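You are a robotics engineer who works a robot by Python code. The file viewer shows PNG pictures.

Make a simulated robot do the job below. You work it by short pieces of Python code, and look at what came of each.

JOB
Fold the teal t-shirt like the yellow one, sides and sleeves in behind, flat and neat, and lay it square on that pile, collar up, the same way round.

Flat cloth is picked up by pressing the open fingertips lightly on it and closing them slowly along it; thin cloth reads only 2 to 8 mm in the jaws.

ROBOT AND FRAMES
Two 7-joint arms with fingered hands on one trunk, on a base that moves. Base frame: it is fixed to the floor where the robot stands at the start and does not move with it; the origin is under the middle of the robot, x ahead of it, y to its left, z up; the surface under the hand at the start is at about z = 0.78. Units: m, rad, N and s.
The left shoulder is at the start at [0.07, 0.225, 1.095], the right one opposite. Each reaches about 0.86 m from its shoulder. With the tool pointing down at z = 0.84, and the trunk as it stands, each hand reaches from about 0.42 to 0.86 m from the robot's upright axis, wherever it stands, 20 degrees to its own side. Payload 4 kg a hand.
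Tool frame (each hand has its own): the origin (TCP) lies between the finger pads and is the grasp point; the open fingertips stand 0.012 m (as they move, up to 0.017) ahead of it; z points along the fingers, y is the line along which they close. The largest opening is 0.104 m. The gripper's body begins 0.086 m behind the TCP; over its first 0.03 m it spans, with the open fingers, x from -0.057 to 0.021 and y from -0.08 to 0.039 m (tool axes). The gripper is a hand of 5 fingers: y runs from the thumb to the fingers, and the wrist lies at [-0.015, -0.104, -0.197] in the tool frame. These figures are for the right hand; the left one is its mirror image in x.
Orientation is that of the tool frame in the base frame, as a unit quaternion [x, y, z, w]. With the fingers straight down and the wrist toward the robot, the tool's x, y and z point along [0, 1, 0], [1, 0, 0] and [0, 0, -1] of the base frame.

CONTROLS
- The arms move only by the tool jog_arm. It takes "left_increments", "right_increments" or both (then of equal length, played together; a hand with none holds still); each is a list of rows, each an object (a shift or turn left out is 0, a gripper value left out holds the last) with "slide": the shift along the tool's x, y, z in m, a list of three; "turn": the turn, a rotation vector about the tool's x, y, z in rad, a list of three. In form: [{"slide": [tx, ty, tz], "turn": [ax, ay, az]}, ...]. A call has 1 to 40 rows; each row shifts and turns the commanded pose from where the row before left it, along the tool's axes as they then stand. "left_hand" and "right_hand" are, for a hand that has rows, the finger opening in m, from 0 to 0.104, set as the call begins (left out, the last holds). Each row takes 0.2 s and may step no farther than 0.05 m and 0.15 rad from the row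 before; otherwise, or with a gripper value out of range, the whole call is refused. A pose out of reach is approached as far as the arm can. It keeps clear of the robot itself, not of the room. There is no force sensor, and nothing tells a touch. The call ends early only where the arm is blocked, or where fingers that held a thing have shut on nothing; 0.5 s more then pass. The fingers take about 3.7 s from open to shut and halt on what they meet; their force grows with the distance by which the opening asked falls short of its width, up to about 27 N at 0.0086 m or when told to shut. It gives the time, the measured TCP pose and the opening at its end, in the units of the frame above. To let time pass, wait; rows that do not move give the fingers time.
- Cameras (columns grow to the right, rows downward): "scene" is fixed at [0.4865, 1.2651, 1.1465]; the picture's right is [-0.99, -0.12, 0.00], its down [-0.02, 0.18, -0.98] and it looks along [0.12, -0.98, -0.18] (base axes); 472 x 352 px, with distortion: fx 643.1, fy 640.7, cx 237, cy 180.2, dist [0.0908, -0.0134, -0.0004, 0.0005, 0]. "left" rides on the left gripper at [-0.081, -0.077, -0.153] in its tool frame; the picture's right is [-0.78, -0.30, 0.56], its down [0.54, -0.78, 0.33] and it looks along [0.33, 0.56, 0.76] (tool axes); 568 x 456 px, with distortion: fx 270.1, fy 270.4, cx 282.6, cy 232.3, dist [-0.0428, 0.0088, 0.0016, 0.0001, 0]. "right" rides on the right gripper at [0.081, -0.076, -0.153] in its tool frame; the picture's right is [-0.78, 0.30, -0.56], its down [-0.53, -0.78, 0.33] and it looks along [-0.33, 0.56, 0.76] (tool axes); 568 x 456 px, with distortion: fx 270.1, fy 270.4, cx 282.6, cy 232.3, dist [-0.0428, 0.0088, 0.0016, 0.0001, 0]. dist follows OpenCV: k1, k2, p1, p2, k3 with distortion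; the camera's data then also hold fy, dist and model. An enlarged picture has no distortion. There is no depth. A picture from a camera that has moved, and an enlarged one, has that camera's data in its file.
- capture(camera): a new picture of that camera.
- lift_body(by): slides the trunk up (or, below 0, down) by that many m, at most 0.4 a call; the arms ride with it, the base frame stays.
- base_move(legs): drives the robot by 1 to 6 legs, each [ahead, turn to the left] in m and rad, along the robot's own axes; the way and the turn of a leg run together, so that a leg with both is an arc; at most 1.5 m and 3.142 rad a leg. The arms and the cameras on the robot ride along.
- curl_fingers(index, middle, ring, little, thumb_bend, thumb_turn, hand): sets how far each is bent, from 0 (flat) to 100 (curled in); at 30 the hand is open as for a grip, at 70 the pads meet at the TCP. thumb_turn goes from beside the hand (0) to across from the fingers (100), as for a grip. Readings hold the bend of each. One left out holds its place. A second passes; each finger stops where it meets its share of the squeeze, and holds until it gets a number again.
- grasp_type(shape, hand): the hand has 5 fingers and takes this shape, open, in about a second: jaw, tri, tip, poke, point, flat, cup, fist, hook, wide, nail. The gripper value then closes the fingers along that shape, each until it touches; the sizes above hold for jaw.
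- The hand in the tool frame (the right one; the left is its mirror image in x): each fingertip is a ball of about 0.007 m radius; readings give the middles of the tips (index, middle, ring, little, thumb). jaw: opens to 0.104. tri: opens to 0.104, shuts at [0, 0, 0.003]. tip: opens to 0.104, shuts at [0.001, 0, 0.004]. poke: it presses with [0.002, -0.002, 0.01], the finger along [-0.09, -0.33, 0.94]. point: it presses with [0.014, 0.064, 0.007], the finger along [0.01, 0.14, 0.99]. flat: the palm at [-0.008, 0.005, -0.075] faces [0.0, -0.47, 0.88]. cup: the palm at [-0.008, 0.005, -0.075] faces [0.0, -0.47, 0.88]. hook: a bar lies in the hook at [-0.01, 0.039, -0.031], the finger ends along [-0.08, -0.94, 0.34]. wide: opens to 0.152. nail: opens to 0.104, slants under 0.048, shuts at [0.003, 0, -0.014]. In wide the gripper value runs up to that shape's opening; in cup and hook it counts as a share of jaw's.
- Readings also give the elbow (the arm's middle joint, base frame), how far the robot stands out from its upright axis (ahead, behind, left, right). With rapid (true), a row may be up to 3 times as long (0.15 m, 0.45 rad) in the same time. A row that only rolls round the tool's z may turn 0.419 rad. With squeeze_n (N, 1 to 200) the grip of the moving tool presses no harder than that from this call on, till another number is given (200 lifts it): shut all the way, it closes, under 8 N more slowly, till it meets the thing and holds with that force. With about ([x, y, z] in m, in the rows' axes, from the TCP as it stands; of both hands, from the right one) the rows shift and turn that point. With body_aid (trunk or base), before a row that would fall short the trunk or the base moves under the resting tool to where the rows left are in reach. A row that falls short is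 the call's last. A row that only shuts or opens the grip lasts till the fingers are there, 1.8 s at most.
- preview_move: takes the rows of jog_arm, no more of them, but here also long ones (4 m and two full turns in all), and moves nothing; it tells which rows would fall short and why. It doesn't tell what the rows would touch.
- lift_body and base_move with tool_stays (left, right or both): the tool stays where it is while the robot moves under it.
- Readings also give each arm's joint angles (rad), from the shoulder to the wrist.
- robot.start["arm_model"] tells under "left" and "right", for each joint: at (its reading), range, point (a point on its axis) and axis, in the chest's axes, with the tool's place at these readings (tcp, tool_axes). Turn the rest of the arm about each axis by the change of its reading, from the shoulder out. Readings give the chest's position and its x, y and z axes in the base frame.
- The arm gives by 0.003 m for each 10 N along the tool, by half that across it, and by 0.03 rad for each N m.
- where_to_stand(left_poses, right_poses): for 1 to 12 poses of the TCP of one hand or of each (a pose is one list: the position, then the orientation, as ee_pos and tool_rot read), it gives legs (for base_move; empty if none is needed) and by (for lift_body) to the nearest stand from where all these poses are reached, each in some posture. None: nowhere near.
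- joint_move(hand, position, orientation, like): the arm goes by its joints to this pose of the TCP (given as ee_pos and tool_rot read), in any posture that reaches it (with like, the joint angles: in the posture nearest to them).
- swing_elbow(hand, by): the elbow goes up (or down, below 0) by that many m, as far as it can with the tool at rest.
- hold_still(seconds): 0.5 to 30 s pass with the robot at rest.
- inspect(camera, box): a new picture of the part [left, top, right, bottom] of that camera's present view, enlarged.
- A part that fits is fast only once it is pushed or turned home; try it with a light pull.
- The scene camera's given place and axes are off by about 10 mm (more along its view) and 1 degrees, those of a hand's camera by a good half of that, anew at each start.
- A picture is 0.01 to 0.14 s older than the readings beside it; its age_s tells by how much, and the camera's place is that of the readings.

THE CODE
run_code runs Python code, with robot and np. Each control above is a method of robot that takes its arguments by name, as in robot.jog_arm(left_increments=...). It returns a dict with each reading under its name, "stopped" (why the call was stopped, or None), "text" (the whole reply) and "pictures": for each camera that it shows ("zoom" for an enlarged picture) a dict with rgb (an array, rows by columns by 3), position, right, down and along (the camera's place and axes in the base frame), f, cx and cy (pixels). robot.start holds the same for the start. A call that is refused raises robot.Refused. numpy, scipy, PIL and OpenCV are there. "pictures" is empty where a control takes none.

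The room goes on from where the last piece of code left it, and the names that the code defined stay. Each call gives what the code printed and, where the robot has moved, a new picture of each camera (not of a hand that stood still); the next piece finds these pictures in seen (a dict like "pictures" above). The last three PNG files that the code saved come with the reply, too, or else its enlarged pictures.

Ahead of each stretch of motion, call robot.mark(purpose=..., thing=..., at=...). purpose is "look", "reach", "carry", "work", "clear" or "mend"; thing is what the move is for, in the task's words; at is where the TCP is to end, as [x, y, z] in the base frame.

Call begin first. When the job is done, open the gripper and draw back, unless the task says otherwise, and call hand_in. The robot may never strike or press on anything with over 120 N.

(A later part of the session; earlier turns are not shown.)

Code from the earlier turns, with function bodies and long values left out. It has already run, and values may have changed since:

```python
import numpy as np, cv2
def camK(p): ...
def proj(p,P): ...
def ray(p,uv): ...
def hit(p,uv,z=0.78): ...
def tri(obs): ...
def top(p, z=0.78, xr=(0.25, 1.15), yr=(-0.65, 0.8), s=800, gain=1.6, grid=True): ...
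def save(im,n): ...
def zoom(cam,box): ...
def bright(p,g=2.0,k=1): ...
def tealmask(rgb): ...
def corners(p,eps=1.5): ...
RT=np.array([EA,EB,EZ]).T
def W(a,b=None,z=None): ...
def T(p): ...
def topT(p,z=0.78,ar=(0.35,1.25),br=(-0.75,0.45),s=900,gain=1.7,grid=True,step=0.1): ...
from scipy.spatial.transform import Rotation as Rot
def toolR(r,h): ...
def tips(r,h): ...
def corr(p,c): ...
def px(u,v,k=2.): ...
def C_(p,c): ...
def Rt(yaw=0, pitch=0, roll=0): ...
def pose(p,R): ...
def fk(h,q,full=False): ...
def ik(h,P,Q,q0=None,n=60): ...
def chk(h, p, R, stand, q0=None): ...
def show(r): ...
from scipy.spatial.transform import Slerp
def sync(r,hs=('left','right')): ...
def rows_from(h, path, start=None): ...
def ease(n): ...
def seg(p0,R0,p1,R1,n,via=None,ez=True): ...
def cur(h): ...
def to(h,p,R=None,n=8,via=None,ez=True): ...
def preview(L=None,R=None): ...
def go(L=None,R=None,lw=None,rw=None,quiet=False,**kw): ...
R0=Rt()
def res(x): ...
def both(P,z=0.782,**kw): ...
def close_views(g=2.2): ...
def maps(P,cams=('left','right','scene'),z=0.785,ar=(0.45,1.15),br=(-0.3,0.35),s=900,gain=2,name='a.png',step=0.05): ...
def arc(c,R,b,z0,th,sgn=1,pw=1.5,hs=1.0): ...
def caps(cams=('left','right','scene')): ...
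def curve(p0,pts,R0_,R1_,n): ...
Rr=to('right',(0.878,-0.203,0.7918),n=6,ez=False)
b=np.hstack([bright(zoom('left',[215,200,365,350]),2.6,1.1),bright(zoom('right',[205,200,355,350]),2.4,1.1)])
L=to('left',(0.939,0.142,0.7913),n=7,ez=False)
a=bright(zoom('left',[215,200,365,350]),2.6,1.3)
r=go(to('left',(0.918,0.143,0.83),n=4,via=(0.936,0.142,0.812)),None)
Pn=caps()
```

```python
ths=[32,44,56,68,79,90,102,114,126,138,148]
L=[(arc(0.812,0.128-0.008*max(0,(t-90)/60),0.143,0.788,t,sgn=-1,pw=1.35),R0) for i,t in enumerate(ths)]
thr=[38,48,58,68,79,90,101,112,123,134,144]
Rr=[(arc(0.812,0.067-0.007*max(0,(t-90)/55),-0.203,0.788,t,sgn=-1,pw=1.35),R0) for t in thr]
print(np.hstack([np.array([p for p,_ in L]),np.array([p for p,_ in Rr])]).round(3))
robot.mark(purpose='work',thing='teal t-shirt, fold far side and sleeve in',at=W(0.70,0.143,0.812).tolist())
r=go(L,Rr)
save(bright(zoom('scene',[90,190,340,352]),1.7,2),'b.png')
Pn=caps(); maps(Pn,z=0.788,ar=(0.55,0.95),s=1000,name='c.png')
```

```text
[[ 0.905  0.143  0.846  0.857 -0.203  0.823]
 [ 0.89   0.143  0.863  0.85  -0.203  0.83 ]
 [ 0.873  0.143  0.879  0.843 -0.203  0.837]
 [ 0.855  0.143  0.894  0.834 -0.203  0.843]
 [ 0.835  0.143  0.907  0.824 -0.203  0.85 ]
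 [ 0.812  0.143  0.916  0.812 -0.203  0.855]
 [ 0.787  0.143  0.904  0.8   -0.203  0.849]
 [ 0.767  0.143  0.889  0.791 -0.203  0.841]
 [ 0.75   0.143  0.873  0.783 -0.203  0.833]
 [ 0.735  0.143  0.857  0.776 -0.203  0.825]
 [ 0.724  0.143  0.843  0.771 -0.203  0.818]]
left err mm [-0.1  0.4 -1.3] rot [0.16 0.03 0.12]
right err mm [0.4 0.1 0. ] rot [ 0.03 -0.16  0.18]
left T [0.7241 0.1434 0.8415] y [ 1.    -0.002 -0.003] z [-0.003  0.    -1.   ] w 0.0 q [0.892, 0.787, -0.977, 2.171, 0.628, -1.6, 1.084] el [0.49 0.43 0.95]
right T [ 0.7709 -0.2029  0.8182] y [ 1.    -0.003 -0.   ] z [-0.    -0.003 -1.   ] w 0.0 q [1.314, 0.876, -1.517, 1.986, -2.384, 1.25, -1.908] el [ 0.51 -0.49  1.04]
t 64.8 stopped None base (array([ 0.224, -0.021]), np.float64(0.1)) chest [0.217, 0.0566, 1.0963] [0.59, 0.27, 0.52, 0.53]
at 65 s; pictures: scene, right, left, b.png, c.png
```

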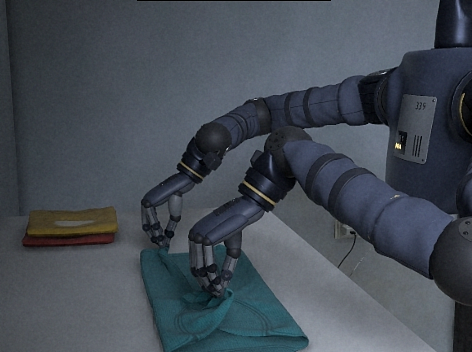

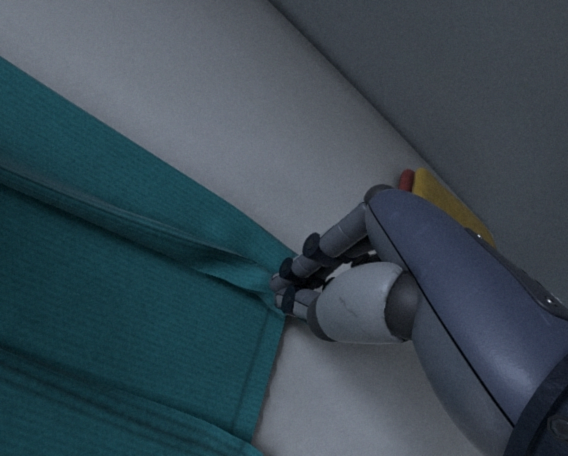

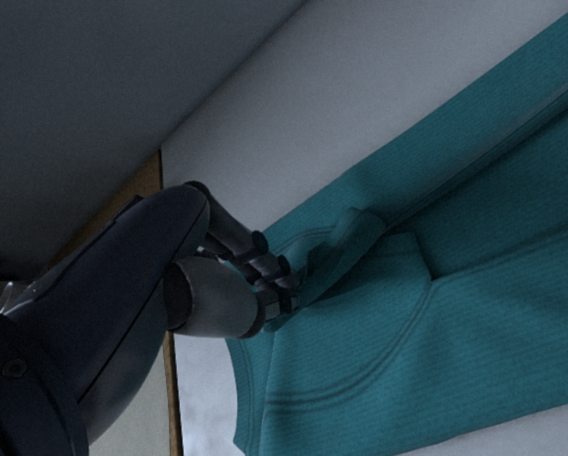

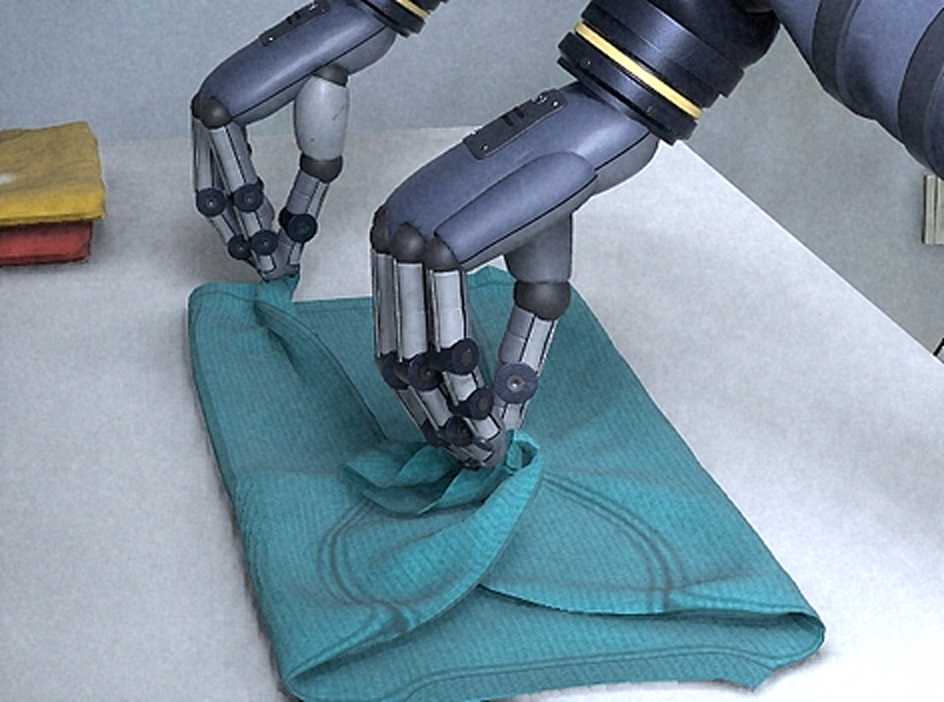

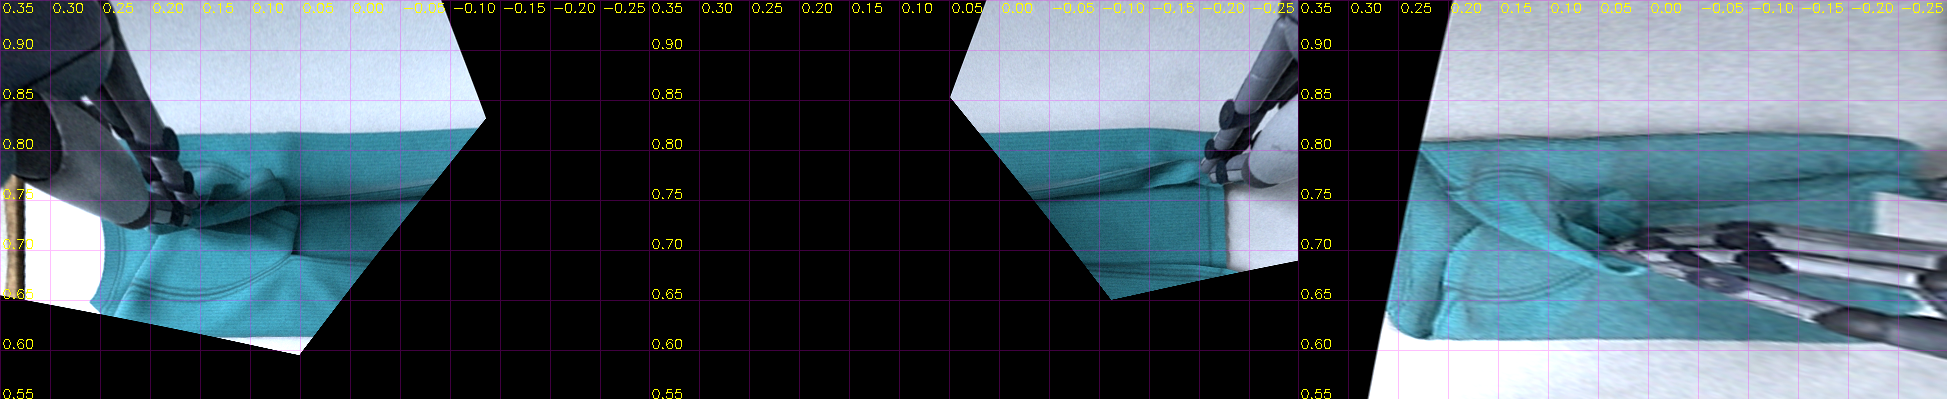

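```python
Rp=Rt(-12,22)
L=to('left',(0.703,0.143,0.815),Rp,n=5,via=(0.71,0.143,0.83)); Rr=to('right',(0.754,-0.204,0.803),R0,n=5,via=(0.76,-0.204,0.812))
L2=seg(L[-1][0],Rp,(0.692,0.145,0.824),Rp,6,ez=False); R2=seg(Rr[-1][0],R0,(0.741,-0.204,0.806),R0,6,ez=False)
L2+=seg(L2[-1][0],Rp,(0.675,0.15,0.85),Rt(-12,10),3); R2+=seg(R2[-1][0],R0,(0.735,-0.204,0.83),R0,3)
x=preview(L+L2,Rr+R2)
```

```text
every row is in reach
left fingertips at the last pose, as now bent (base frame): [[0.591, 0.359, 0.846], [0.589, 0.377, 0.844], [0.582, 0.393, 0.849], [0.581, 0.408, 0.861], [0.578, 0.365, 0.844]]
right fingertips at the last pose, as now bent (base frame): [[0.761, 0.059, 0.826], [0.767, 0.043, 0.825], [0.77, 0.026, 0.83], [0.777, 0.012, 0.842], [0.757, 0.049, 0.827]]
at 65 s; pictures: scene
```

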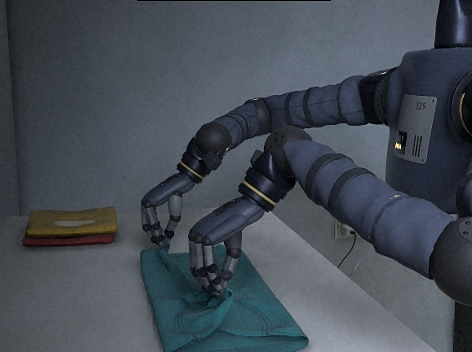

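```python
r=go(L,Rr)
save(bright(zoom('scene',[120,220,320,352]),1.7,2),'b.png')
Pn=caps(); maps(Pn,z=0.788,ar=(0.55,0.95),s=1000,name='c.png')
```

```text
left err mm [ 0.2  0.2 -0.8] rot [-0.21 -0.13  0.02]
right err mm [-0.1  0.5  0.1] rot [ 0.03 -0.16  0.18]
left T [0.7032 0.1432 0.8142] y [ 0.905 -0.193  0.378] z [ 0.369 -0.081 -0.926] w 0.0 q [0.609, 1.014, -1.065, 2.36, 0.077, -1.122, 1.18] el [0.41 0.48 0.94]
right T [ 0.7539 -0.2035  0.8031] y [ 1.    -0.003 -0.   ] z [-0.    -0.003 -1.   ] w 0.0 q [1.279, 0.899, -1.532, 2.037, -2.435, 1.25, -1.868] el [ 0.5  -0.49  1.03]
t 66.4 stopped None base (array([ 0.224, -0.021]), np.float64(0.1)) chest [0.2169, 0.0566, 1.095] [0.57, 0.27, 0.57, 0.54]
at 67 s; pictures: scene, right, left, b.png, c.png
```

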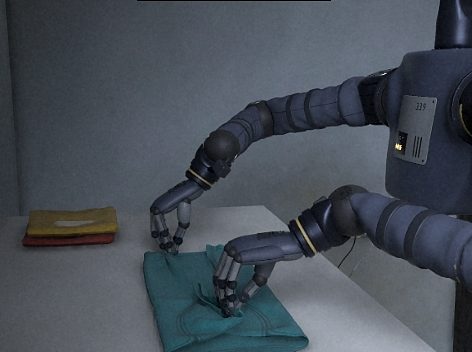

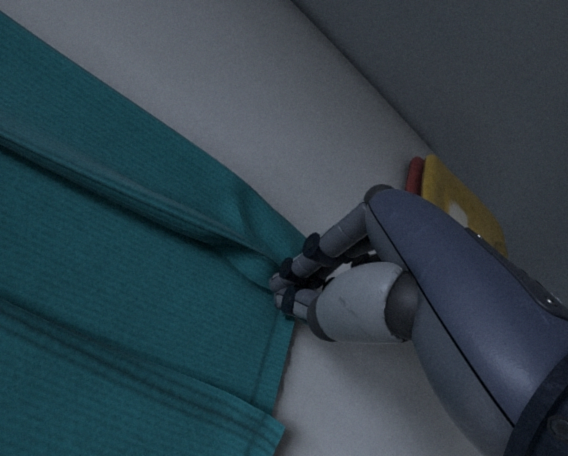

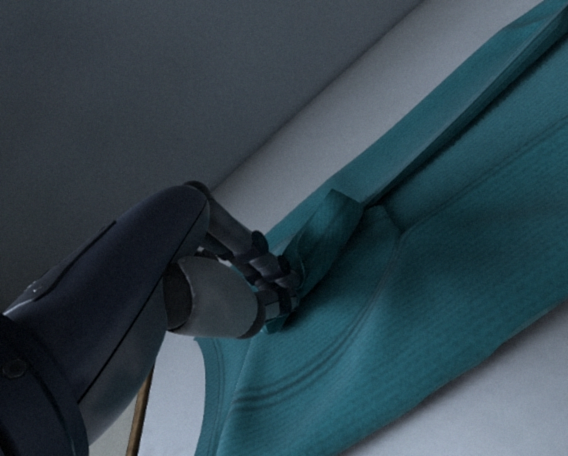

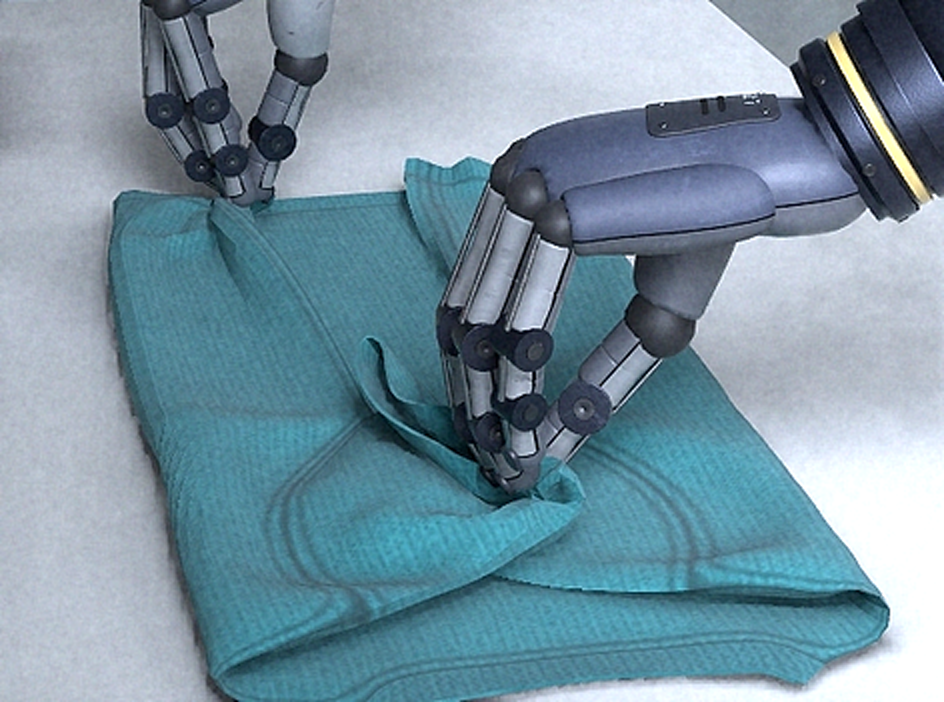

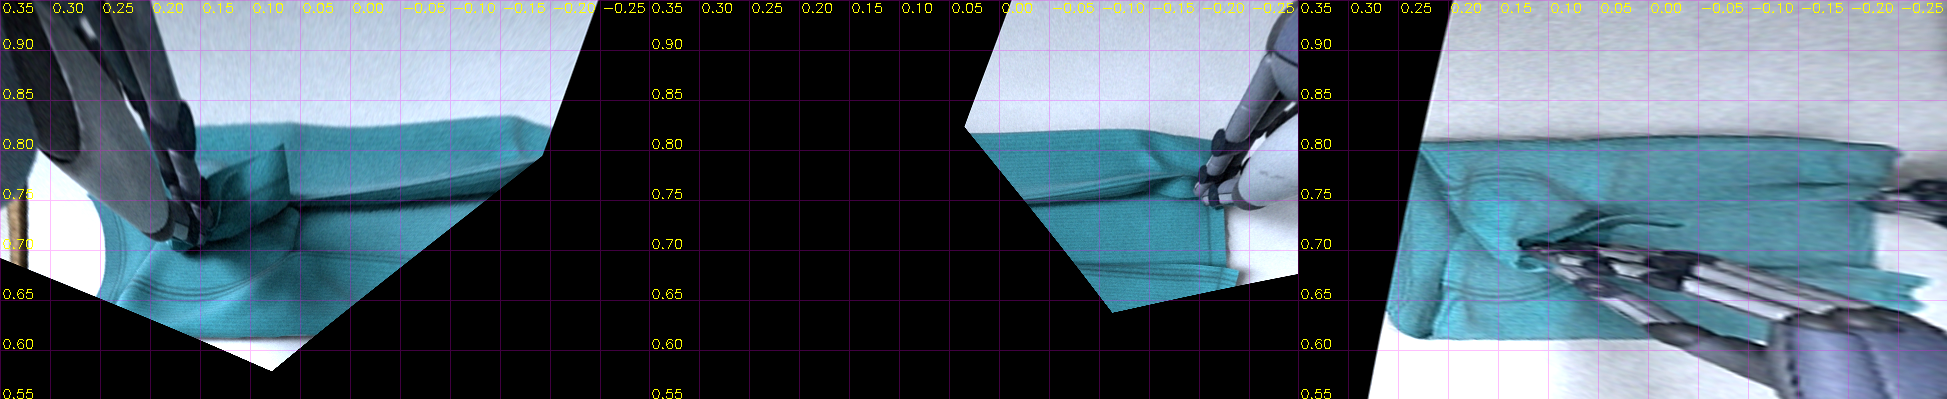

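```python
robot.mark(purpose='clear',thing='teal t-shirt, far side folded',at=W(0.675,0.15,0.85).tolist())
r=go(L2,R2,lw=0.032,rw=0.032)
save(bright(zoom('scene',[120,220,320,352]),1.7,2),'b.png')
Pn=caps(); maps(Pn,z=0.788,ar=(0.55,0.95),s=1000,name='c.png')
```

```text
left err mm [-0.1 -0.3 -1.4] rot [-0.16 -0.07 -0.18]
right err mm [ 0.2  0.3 -0.6] rot [ 0.03 -0.16  0.18]
left T [0.6749 0.1497 0.8486] y [ 0.963 -0.202  0.176] z [ 0.172 -0.038 -0.984] w 0.0319 q [0.778, 1.023, -0.998, 2.436, 0.504, -1.351, 1.068] el [0.43 0.48 0.97]
right T [ 0.7352 -0.2037  0.8294] y [ 1.    -0.003 -0.   ] z [-0.    -0.003 -1.   ] w 0.0339 q [1.316, 0.935, -1.506, 2.129, -2.391, 1.316, -1.855] el [ 0.5  -0.5   1.04]
t 69.2 stopped None base (array([ 0.224, -0.021]), np.float64(0.1)) chest [0.2171, 0.0565, 1.095] [0.57, 0.27, 0.57, 0.54]
at 69 s; pictures: scene, right, left, b.png, c.png
```

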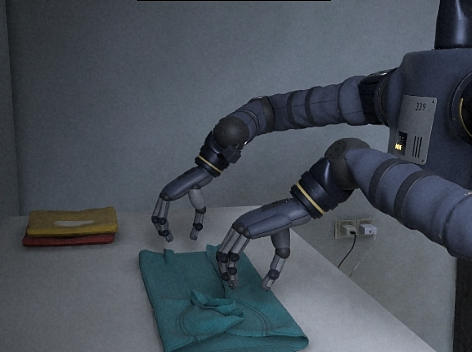

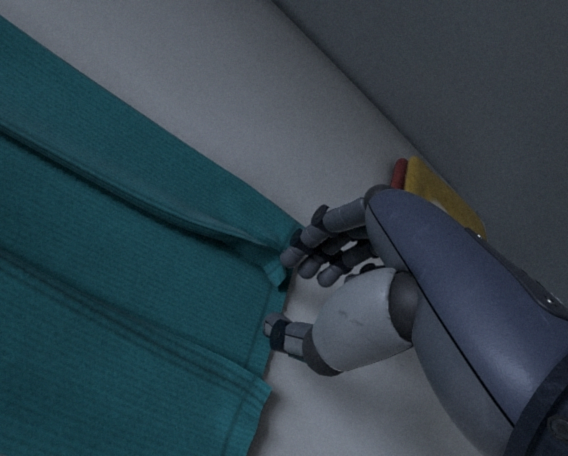

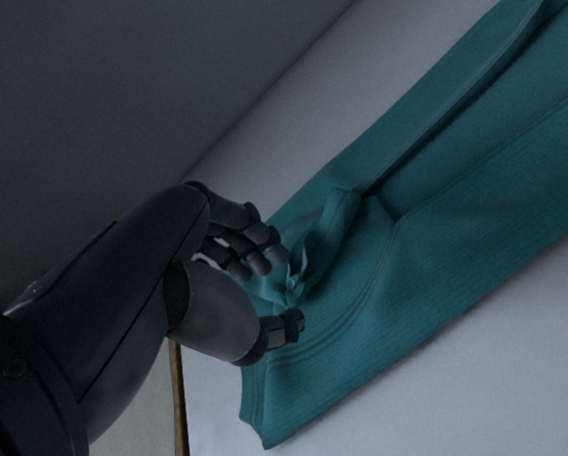

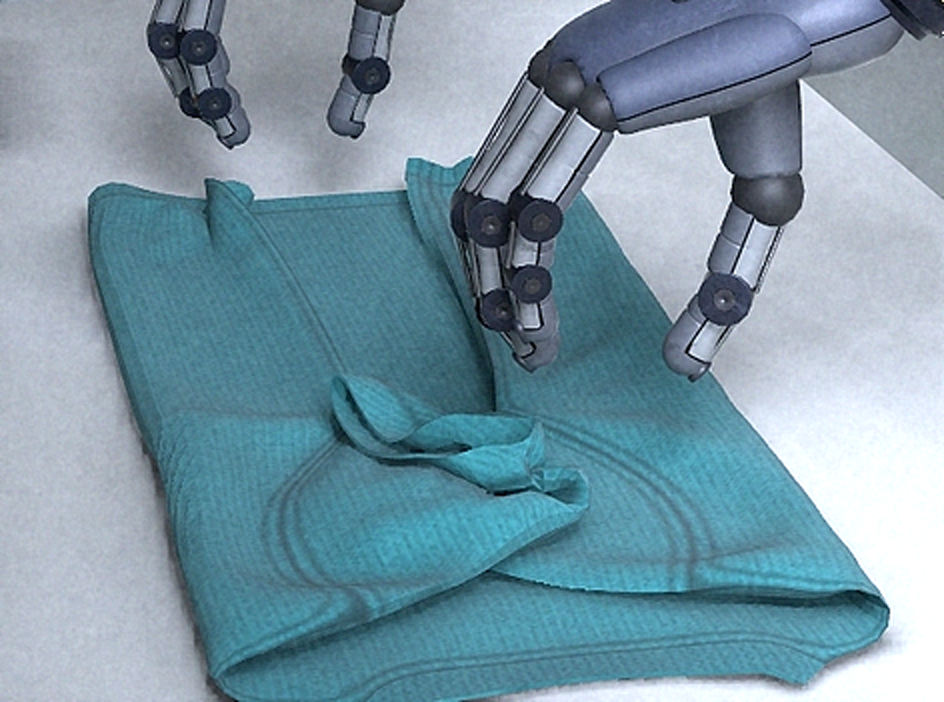

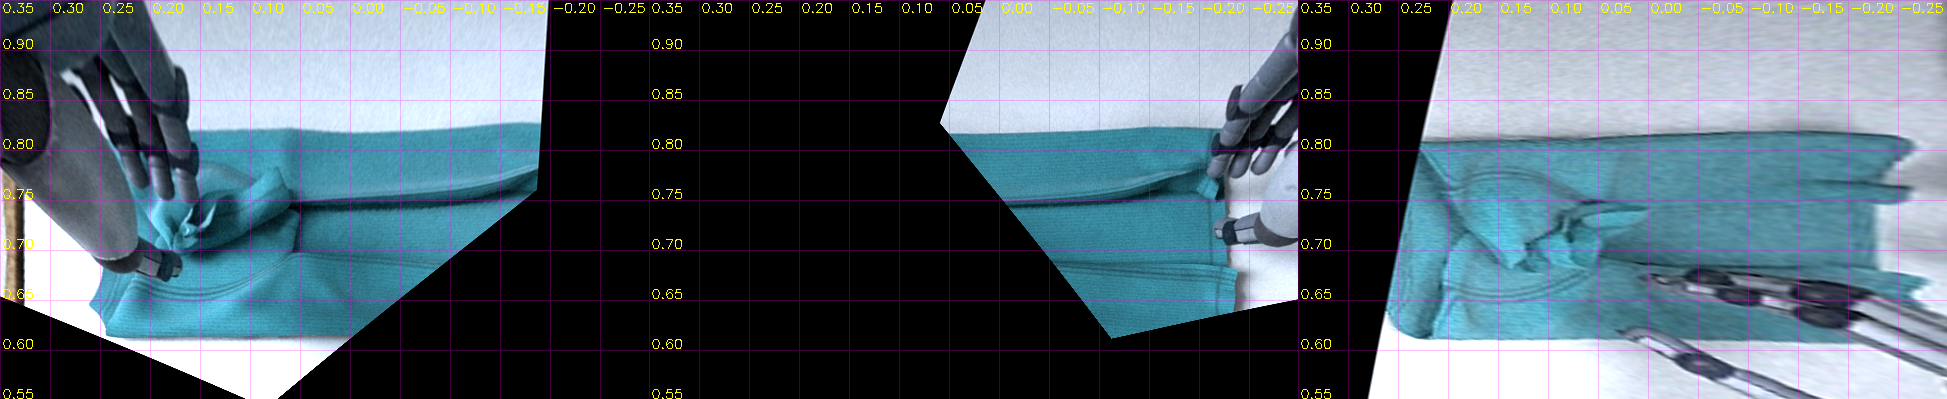

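```python
r=robot.hold_still(seconds=1.5)
Za=zoom('left',[225,170,405,330]); save(bright(Za,2.4,2),'a.png')
Zb=zoom('scene',[175,275,265,335]); save(bright(Zb,1.9,2),'b.png')
Zc2=zoom('right',[190,195,330,330]); save(bright(Zc2,2.4,1.5),'c.png')
```

```text
at 71 s; pictures: scene, a.png, b.png, c.png
```

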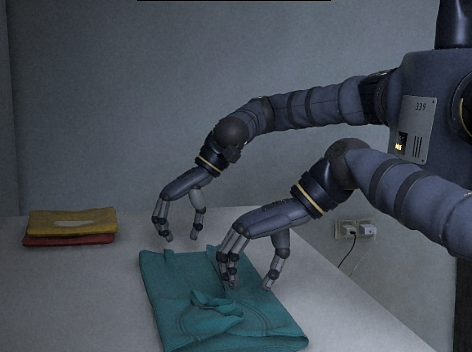

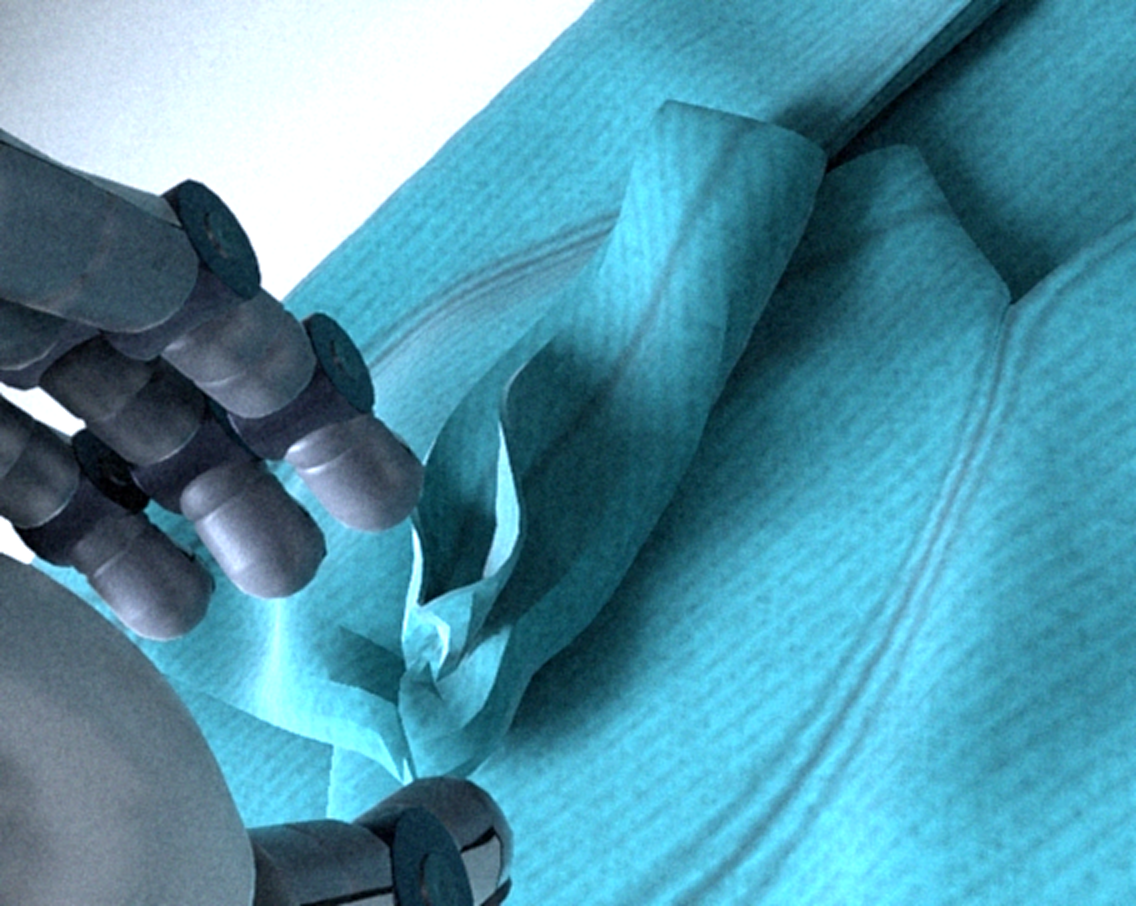

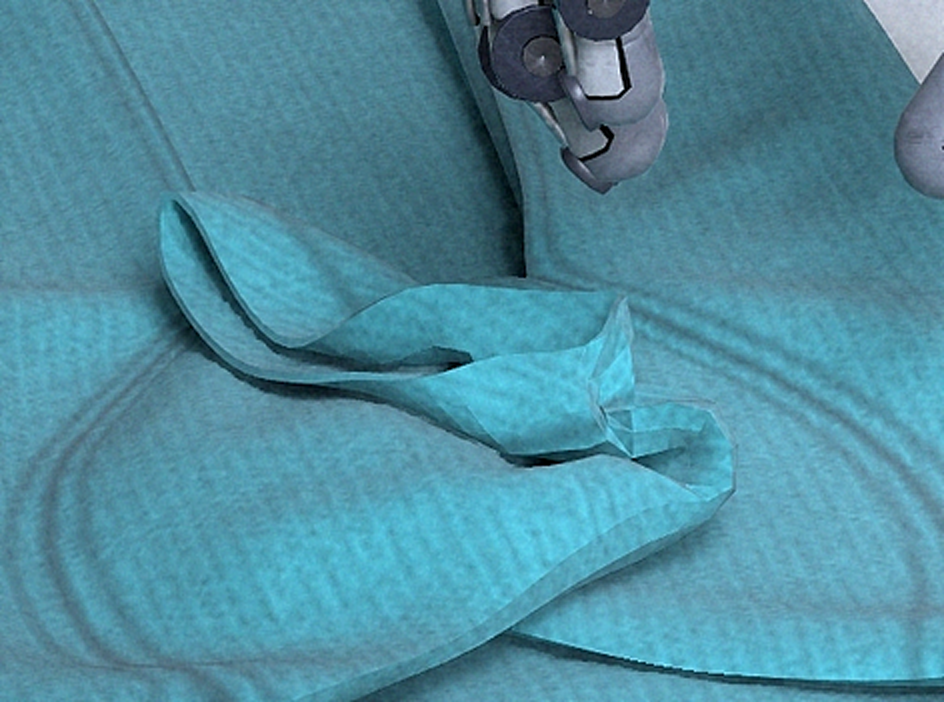

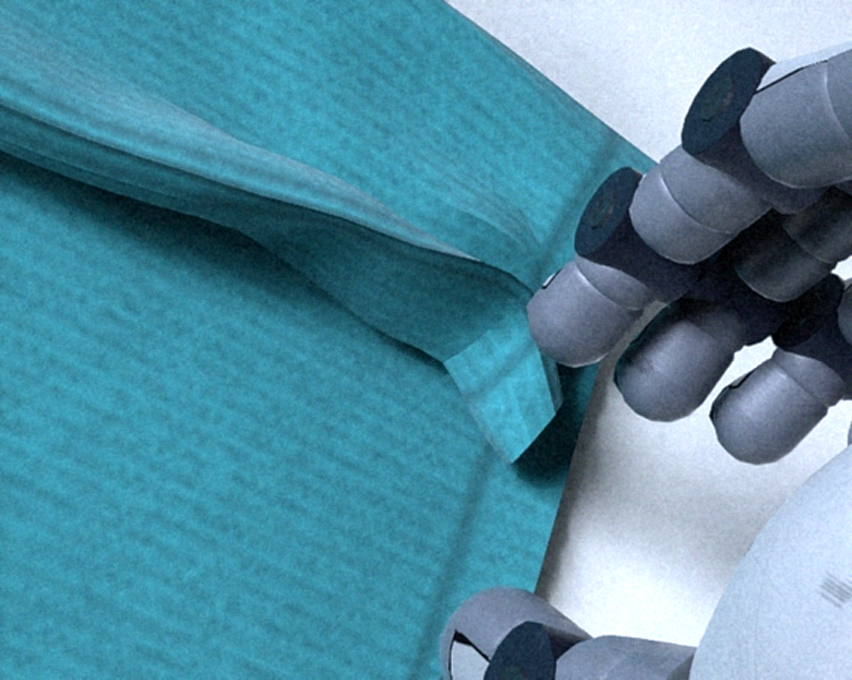

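```python
def tr2(A,ca,a,B,cb,b):
    X,e=tri([(C_(A,ca),px(*a)),(C_(B,cb),px(*b))]); return T(X).round(4),e
print('cuff low corner',tr2(Za,'left',(668,102),Zb,'scene',(170,197)))
print('upper edge',tr2(Za,'left',(505,395),Zb,'scene',(420,288)))
print('tip',tr2(Za,'left',(485,580),Zb,'scene',(622,298)))
print('fold end',tr2(Za,'left',(440,780),Zb,'scene',(730,470)))
print('near armpit',tr2(Za,'left',(1010,305),Zb,'scene',(525,277)))
print('crease',tr2(Za,'left',(403,690),Zb,'scene',(632,458)))
print('sleeve cross',tr2(Za,'left',(330,745),Zb,'scene',(505,632)))
save(topT(C_(Za,'left'),z=0.805,ar=(0.66,0.83),br=(0.02,0.22),s=4500,step=0.02,gain=2.4),'a.png')
```

```text
cuff low corner (array([0.7516, 0.0752, 0.8149]), [0.0004, 0.0004])
upper edge (array([0.7231, 0.1249, 0.8169]), [0.001, 0.001])
tip (array([0.6967, 0.1418, 0.819 ]), [0.0002, 0.0002])
fold end (array([0.6866, 0.1682, 0.8029]), [0.0001, 0.0001])
near armpit (array([0.6949, 0.0599, 0.7923]), [0.0001, 0.0001])
crease (array([0.7008, 0.1664, 0.8056]), [0.0008, 0.0008])
sleeve cross (array([0.7193, 0.1894, 0.7894]), [0.0033, 0.0033])
at 71 s; pictures: a.png
```

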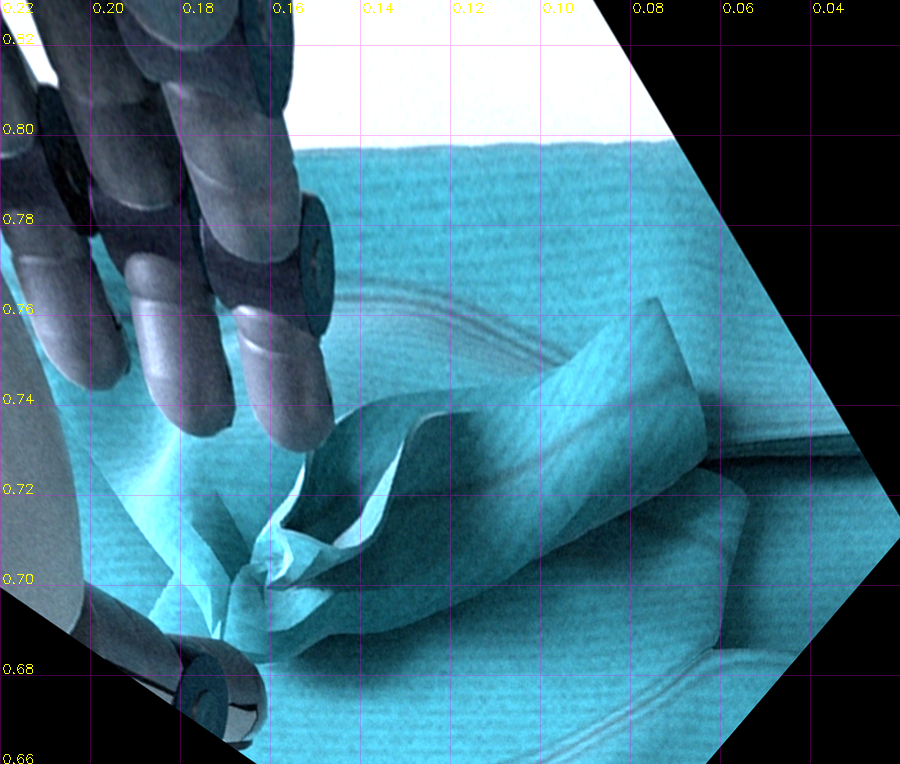

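```python
RL=Rt(18,-8); RR=Rt(0,-8)
def tcp_for(R,fa,fb,zbot,w):
    # TCP such that the finger row sits at (fa,fb) with its underside at zbot
    off=T(R@np.array([0,w/2+0.007,0.004])); return np.array([fa,fb,zbot+0.007])-off
wl=0.06
l0=tcp_for(RL,0.770,0.117,0.8035,wl); l1=tcp_for(RL,0.700,0.094,0.8015,wl); l2=tcp_for(RL,0.662,0.082,0.812,wl)
q0=tcp_for(RR,0.797,-0.203,0.7965,0.034); q1=tcp_for(RR,0.755,-0.203,0.7945,0.034); q2=tcp_for(RR,0.728,-0.203,0.803,0.034)
L=to('left',l0,RL,n=8,via=[(0.72,0.115,0.865),l0+(0,0,0.03)]); Rr=to('right',q0,RR,n=8,via=[(0.765,-0.203,0.84),q0+(0,0,0.025)])
L2=seg(l0,RL,l1,RL,7,ez=False)+seg(l1,RL,l2+(0,0,0.025),RL,5,via=l2); R2=seg(q0,RR,q1,RR,7,ez=False)+seg(q1,RR,q2+(0,0,0.025),RR,5,via=q2)
x=preview(L+L2,Rr+R2)
if 'every row' in x['text']:
    robot.mark(purpose='work',thing='teal t-shirt, smooth the far cuff and hem flap',at=W(l2).tolist())
    r=go(L+L2,Rr+R2,lw=wl)
    save(bright(zoom('scene',[120,220,320,352]),1.7,2),'b.png')
    Pn=caps(); maps(Pn,z=0.79,ar=(0.55,0.95),s=1000,name='c.png')
```

```text
every row is in reach
left fingertips at the last pose, as now bent (base frame): [[0.589, 0.284, 0.845], [0.579, 0.298, 0.845], [0.57, 0.311, 0.849], [0.564, 0.325, 0.861], [0.549, 0.261, 0.853]]
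right fingertips at the last pose, as now bent (base frame): [[0.751, 0.056, 0.835], [0.757, 0.04, 0.835], [0.764, 0.025, 0.839], [0.772, 0.012, 0.851], [0.709, 0.035, 0.843]]
left err mm [-0.8  0.3 -0.5] rot [ 0.15 -0.06  0.12]
right err mm [-0.  -0.  -0.2] rot [-0.04  0.13  0.05]
left T [0.6269 0.0711 0.8526] y [ 0.942  0.304 -0.142] z [-0.135 -0.045 -0.99 ] w 0.0586 q [1.203, 0.564, -1.332, 2.311, 0.862, -1.977, 1.84] el [0.57 0.37 1.  ]
right T [ 0.7048 -0.203   0.8421] y [ 0.99  -0.001 -0.138] z [-0.138  0.002 -0.99 ] w 0.0339 q [1.361, 0.942, -1.475, 2.15, -2.19, 1.4, -1.899] el [ 0.5  -0.5   1.05]
t 75.2 stopped None base (array([ 0.224, -0.021]), np.float64(0.1)) chest [0.217, 0.0565, 1.095] [0.55, 0.27, 0.45, 0.55]
at 75 s; pictures: scene, right, left, b.png, c.png
```

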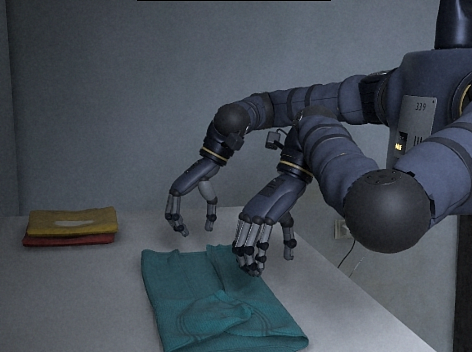

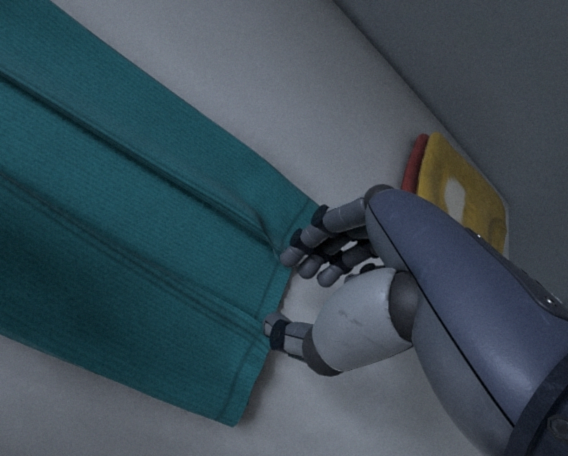

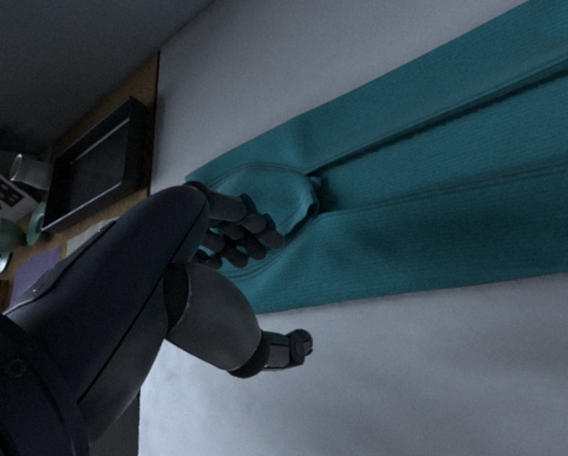

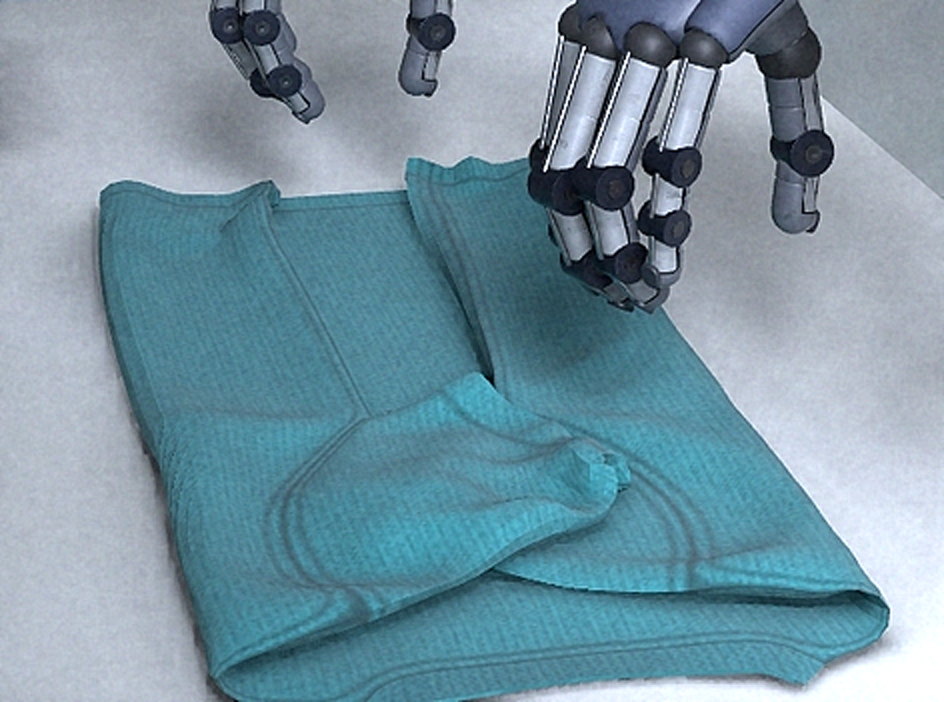

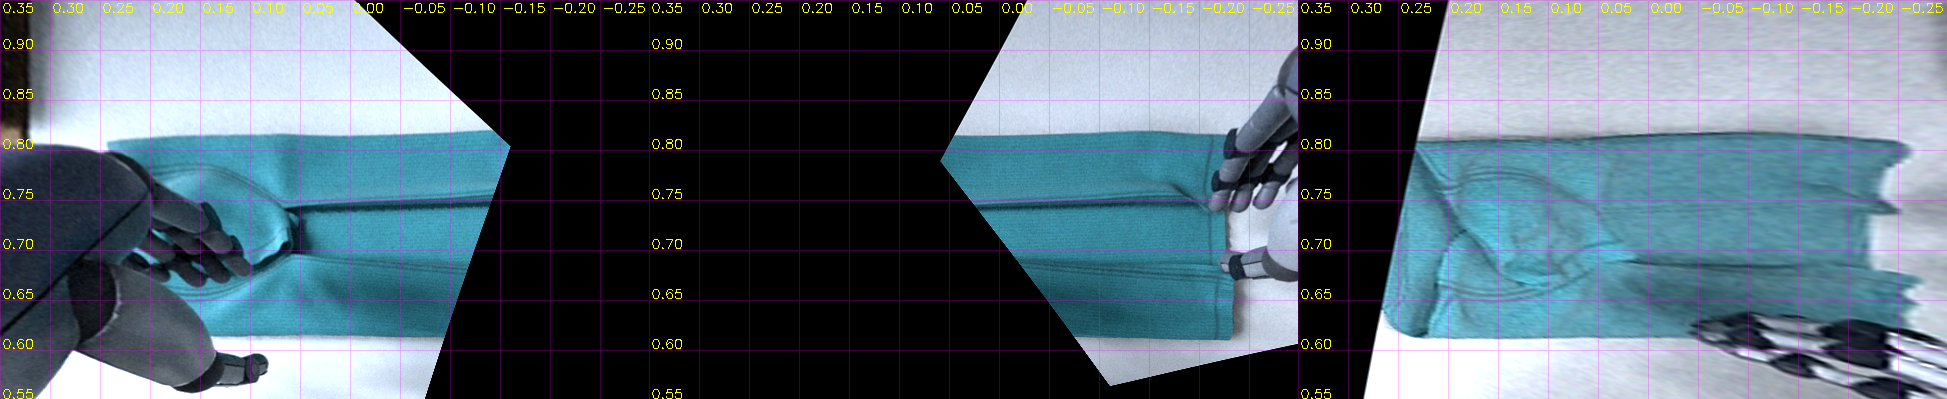

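```python
def gfold(a,b0,b1,z0,zap,z1,R0_,R1_,n,pw=1.15,a1=None):
    c=(b0+b1)/2; Rr=(b0-b1)/2; out=[]; sl=Slerp([0,1],Rot.from_matrix([R0_,R1_])); a1=a if a1 is None else a1
    for s in ease(n):
        u=1-2*s; h=(1-min(1,np.sqrt(u*u+0.01)/np.sqrt(1.01))**pw)**(1/pw); h0=(1-(0.1/np.sqrt(1.01))**pw)**(1/pw)
        zb=z0+(z1-z0)*s
        out.append((np.array([a+(a1-a)*s,c+Rr*u,zb+(zap-(z0+z1)/2)*h/h0]),sl(min(1,s)).as_matrix()))
    return out
for yl,yr in ((-75,75),(-85,80)):
    RL=Rt(yl); RR=Rt(yr)
    L=to('left',(0.637,0.235,0.835),RL,n=16,via=(0.63,0.19,0.89)); Rr=to('right',(0.785,0.23,0.835),RR,n=16,via=(0.77,0.0,0.90))
    L+=[((0.637,0.235,0.793),RL)]; Rr+=[((0.785,0.23,0.793),RR)]
    L+=gfold(0.637,0.212,-0.19,0.793,0.97,0.815,RL,Rt(-180-yl,-30),20); Rr+=gfold(0.785,0.212,-0.19,0.793,0.97,0.815,RR,Rt(180-yr,30),20)
    x=preview(L,Rr)
print(np.array([p for p,_ in L[17:]]).round(3))
sc=C_(Pn['scene'],'scene'); c,d=ray(sc,[(17,150)]); c=T(c); d=T(d[0]); print('room corner',c+d*(1.155-c[0])/d[0])
```

```text
left hand would fall short: row 28, 31, 32 (row 28: the arm would meet the other arm; short by 0.014 m and 0.017 rad; no clear posture reaches the last pose from here; it does with the base 0.1 m ahead and 0.0 to the left; it does with the tool turned by [0.035, -0.454, -0.262] rad about the base axes; with body_aid the robot looks for a place from which the rows are in reach)
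right hand would fall short: row 13, 14, 15, 16, 20, 21, 22, 23, 24, 25, 26, 27, 28, 29, 30, 31, 32, 33, 34, 35, 36, 37 (row 13: joint 7 at its end (1 is at the shoulder); short by 0.005 m and 0.017 rad; another posture of the arm reaches the last pose; with body_aid the robot looks for a place from which the rows are in reach)
left fingertips at the last pose, as now bent (base frame): [[0.66, 0.002, 0.792], [0.677, 0.004, 0.792], [0.693, 0.003, 0.796], [0.71, -0.005, 0.805], [0.661, 0.067, 0.831]]
right fingertips at the last pose, as now bent (base frame): [[0.786, 0.096, 0.823], [0.8, 0.106, 0.824], [0.814, 0.114, 0.827], [0.829, 0.119, 0.838], [0.814, 0.066, 0.8]]
left hand would fall short: row 28, 31, 32 (row 28: the arm would meet the other arm; short by 0.008 m and 0.017 rad; no clear posture reaches the last pose from here; it does with the base 0.1 m ahead and 0.0 to the left; it does with the tool turned by [0.105, -0.436, -0.262] rad about the base axes; with body_aid the robot looks for a place from which the rows are in reach)
right hand would fall short: row 13, 14, 15, 16, 21, 22, 23, 24, 25, 26, 27, 28, 29, 30, 31, 32, 33, 34, 35, 36, 37 (row 13: joint 7 at its end (1 is at the shoulder); short by 0.028 m and 0.087 rad; another posture of the arm reaches the last pose; with body_aid the robot looks for a place from which the rows are in reach)
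left fingertips at the last pose, as now bent (base frame): [[0.665, 0.002, 0.793], [0.681, 0.006, 0.793], [0.697, 0.008, 0.796], [0.715, 0.004, 0.805], [0.655, 0.066, 0.831]]
right fingertips at the last pose, as now bent (base frame): [[0.787, 0.098, 0.823], [0.802, 0.106, 0.824], [0.817, 0.113, 0.827], [0.832, 0.117, 0.838], [0.813, 0.065, 0.8]]
[[ 0.637  0.2    0.81 ]
 [ 0.637  0.186  0.827]
 [ 0.637  0.17   0.846]
 [ 0.637  0.151  0.865]
 [ 0.637  0.13   0.885]
 [ 0.637  0.108  0.905]
 [ 0.637  0.085  0.925]
 [ 0.637  0.061  0.944]
 [ 0.637  0.036  0.961]
 [ 0.637  0.011  0.97 ]
 [ 0.637 -0.014  0.964]
 [ 0.637 -0.039  0.95 ]
 [ 0.637 -0.063  0.933]
 [ 0.637 -0.086  0.916]
 [ 0.637 -0.108  0.898]
 [ 0.637 -0.129  0.88 ]
 [ 0.637 -0.148  0.863]
 [ 0.637 -0.164  0.846]
 [ 0.637 -0.178  0.831]
 [ 0.637 -0.19   0.815]]
room corner [ 1.155      -1.21182712  0.88680947]
at 75 s; pictures: scene
```

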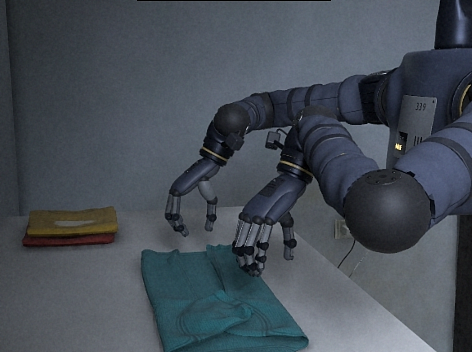

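```python
def body_pts(h,q,stand):
    Rb=RT@Rot.from_euler('z',stand[2],degrees=True).as_matrix(); c=W(stand[0],stand[1],stand[3])
    p,R,pts,axs=fk(h,q,True); sx=1 if h=='right' else -1
    S=[]
    def add(a,b,r,n=5):
        for t in np.linspace(0,1,n): S.append(np.r_[T(Rb@(a+(b-a)*t)+c),r])
    tl=lambda v: p+R@(np.array(v)*[sx,1,1])
    add(pts[1],pts[3],0.06);add(pts[3],pts[5],0.05);add(pts[5],tl([-0.015,-0.06,-0.14]),0.045,3)
    add(tl([0,-0.05,-0.125]),tl([0,0.02,-0.09]),0.022,4);add(tl([-0.038,-0.05,-0.125]),tl([-0.038,0.02,-0.09]),0.022,4)
    add(tl([0.006,0.025,-0.085]),tl([0.006,0.025,-0.02]),0.012,3);add(tl([-0.042,0.025,-0.085]),tl([-0.042,0.025,-0.02]),0.012,3)
    add(tl([0.085,-0.085,-0.165]),tl([0.085,-0.085,-0.165]),0.03,1)
    return np.array(S)
def sim(L,Rr,stand,ql,qr,every=3):
    for i,((pl,Rl),(pr,Rq)) in enumerate(zip(L,Rr)):
        ql,el,Ell=chk('left',pl,Rl,stand,ql); qr,er,Elr=chk('right',pr,Rq,stand,qr)
        A=body_pts('left',ql,stand);B=body_pts('right',qr,stand)
        D=np.linalg.norm(A[:,None,:3]-B[None,:,:3],axis=2)-A[:,None,3]-B[None,:,3]
        if i%every==0 or i==len(L)-1: print(i,'L',ql.round(1),round(el,3),Ell.round(2),'R',qr.round(1),round(er,3),Elr.round(2),'gap',D.min().round(3),np.unravel_index(D.argmin(),D.shape)[0],np.unravel_index(D.argmin(),D.shape)[1])
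    return ql,qr
qr0=[1.36,0.6,-1.2,1.6,0.9,-1.4,0.6]; ql0=[0.9,0.8,-1.0,2.1,0.6,-1.5,0.3]
for yl,yr,ye in ((-75,75,100),(-85,85,95)):
    RL=Rt(yl); RR=Rt(yr)
    L=[((0.637,0.235,0.793),RL)]+gfold(0.637,0.212,-0.19,0.793,0.97,0.815,RL,Rt(-ye,-25),20); Rr=[((0.785,0.23,0.793),RR)]+gfold(0.785,0.212,-0.19,0.793,0.97,0.815,RR,Rt(ye,25),20)
    print(yl,yr); sim(L,Rr,(0.224,-0.021,0,1.095),ql0,qr0,4)
```

```text
-75 75
0 L [ 0.7  1.3 -0.9  2.   1.7 -1.  -0.8] 0.0 [0.37 0.52 1.02] R [ 1.2 -0.3 -1.3  0.7  1.3 -1.  -0.4] 0.0 [ 0.59 -0.12  1.  ] gap 0.041 20 27
4 L [ 0.9  1.  -0.9  2.1  1.6 -1.3 -0.4] 0.0 [0.45 0.48 1.  ] R [ 1.3 -0.  -1.2  1.1  1.4 -1.1 -0.4] 0.0 [ 0.61 -0.22  1.01] gap 0.041 20 27
8 L [ 1.2  0.7 -1.   2.1  1.6 -1.6 -0.1] 0.0 [0.55 0.4  1.02] R [ 1.3  0.2 -1.1  1.3  1.6 -1.2 -0.5] 0.0 [ 0.61 -0.31  1.02] gap 0.046 20 27
12 L [ 1.4  0.3 -1.1  1.9  1.5 -1.6 -0.1] 0.0 [0.61 0.29 1.04] R [ 1.2  0.5 -0.9  1.4  1.8 -1.3 -0.8] 0.0 [ 0.58 -0.38  1.  ] gap 0.053 20 27
16 L [ 1.3  0.  -1.3  1.6  1.4 -1.6 -0.2] 0.0 [0.62 0.19 1.02] R [ 1.   0.6 -0.8  1.3  2.  -1.4 -1.2] 0.0 [ 0.54 -0.42  0.96] gap 0.062 20 27
20 L [ 1.3 -0.2 -1.4  1.3  1.3 -1.5 -0.3] 0.0 [0.6  0.12 1.01] R [ 0.9  0.6 -0.8  1.1  2.  -1.5 -1.5] 0.0 [ 0.53 -0.42  0.94] gap 0.07 20 27
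-85 85
0 L [ 0.7  1.2 -0.9  2.   1.8 -1.1 -1. ] 0.0 [0.38 0.51 1.01] R [ 1.3 -0.4 -1.5  0.5  1.7 -1.  -0.7] 0.001 [ 0.59 -0.11  1.03] gap 0.049 20 27
4 L [ 1.   1.  -0.9  2.1  1.7 -1.3 -0.6] 0.0 [0.45 0.48 1.  ] R [ 1.4 -0.  -1.4  1.   1.7 -1.  -0.6] 0.0 [ 0.62 -0.22  1.04] gap 0.047 20 27
8 L [ 1.3  0.7 -1.   2.   1.6 -1.5 -0.2] 0.0 [0.55 0.4  1.02] R [ 1.5  0.3 -1.3  1.3  1.8 -1.1 -0.6] 0.0 [ 0.61 -0.32  1.06] gap 0.05 20 27
12 L [ 1.4  0.3 -1.1  1.9  1.5 -1.6 -0.1] 0.0 [0.61 0.29 1.05] R [ 1.4  0.5 -1.2  1.4  2.  -1.2 -0.8] 0.0 [ 0.58 -0.4   1.04] gap 0.053 20 27
16 L [ 1.4  0.  -1.3  1.6  1.4 -1.5 -0.1] 0.0 [0.62 0.2  1.03] R [ 1.2  0.7 -1.1  1.4  2.1 -1.2 -1.2] 0.0 [ 0.54 -0.44  1.  ] gap 0.057 20 27
20 L [ 1.3 -0.2 -1.4  1.3  1.3 -1.5 -0.2] 0.0 [0.6  0.13 1.01] R [ 1.   0.7 -1.   1.2  2.2 -1.3 -1.5] 0.0 [ 0.52 -0.45  0.97] gap 0.059 20 27
at 75 s; pictures: none, as the robot has not moved
```

```python
robot.mark(purpose='reach',thing='teal t-shirt, both shoulders',at=W(0.637,0.235,0.84).tolist())
r=robot.base_move(legs=[[0.055,0.05]]); show(r); sync(r)
RL=Rt(-78); RR=Rt(78)
L=to('left',(0.637,0.235,0.845),RL,n=11,via=(0.66,0.18,0.885)); Rr=to('right',(0.77,-0.10,0.93),Rt(15,15),n=11,via=(0.76,-0.16,0.90))
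x=preview(L,Rr)
if not r['stopped'] and 'every row' in x['text']:
    r=go(L,Rr,lw=0.04,rw=0.04)
    Pn=caps(); maps(Pn,z=0.79,ar=(0.55,0.95),s=1000,name='c.png')
```

```text
left T [0.6758 0.0918 0.8531] y [ 0.927  0.349 -0.14 ] z [-0.131 -0.051 -0.99 ] w 0.0586 q [1.203, 0.564, -1.332, 2.309, 0.862, -1.977, 1.838] el [0.6  0.38 1.  ]
right T [ 0.7669 -0.178   0.8424] y [ 0.989  0.046 -0.139] z [-0.139 -0.004 -0.99 ] w 0.0339 q [1.36, 0.941, -1.475, 2.15, -2.19, 1.4, -1.901] el [ 0.58 -0.48  1.05]
t 76.7 stopped None base (array([ 0.277, -0.019]), np.float64(2.7)) chest [0.2669, 0.075, 1.095] [0.54, 0.27, 0.45, 0.55]
every row is in reach
left fingertips at the last pose, as now bent (base frame): [[0.538, 0.399, 0.841], [0.552, 0.408, 0.841], [0.566, 0.416, 0.844], [0.581, 0.422, 0.856], [0.504, 0.466, 0.842]]
right fingertips at the last pose, as now bent (base frame): [[0.776, 0.18, 0.931], [0.785, 0.166, 0.932], [0.795, 0.153, 0.936], [0.802, 0.14, 0.948], [0.742, 0.149, 0.92]]
Traceback (most recent call last):
  File "code58", line 8, in <module>
    r=go(L,Rr,lw=0.04,rw=0.04)
  File "code12", line 40, in go
    r=robot.jog_arm(**kw); LAST['r']=r
Refused: row 3 steps farther than a row can; nothing moved
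at 77 s; pictures: scene, right, left
```

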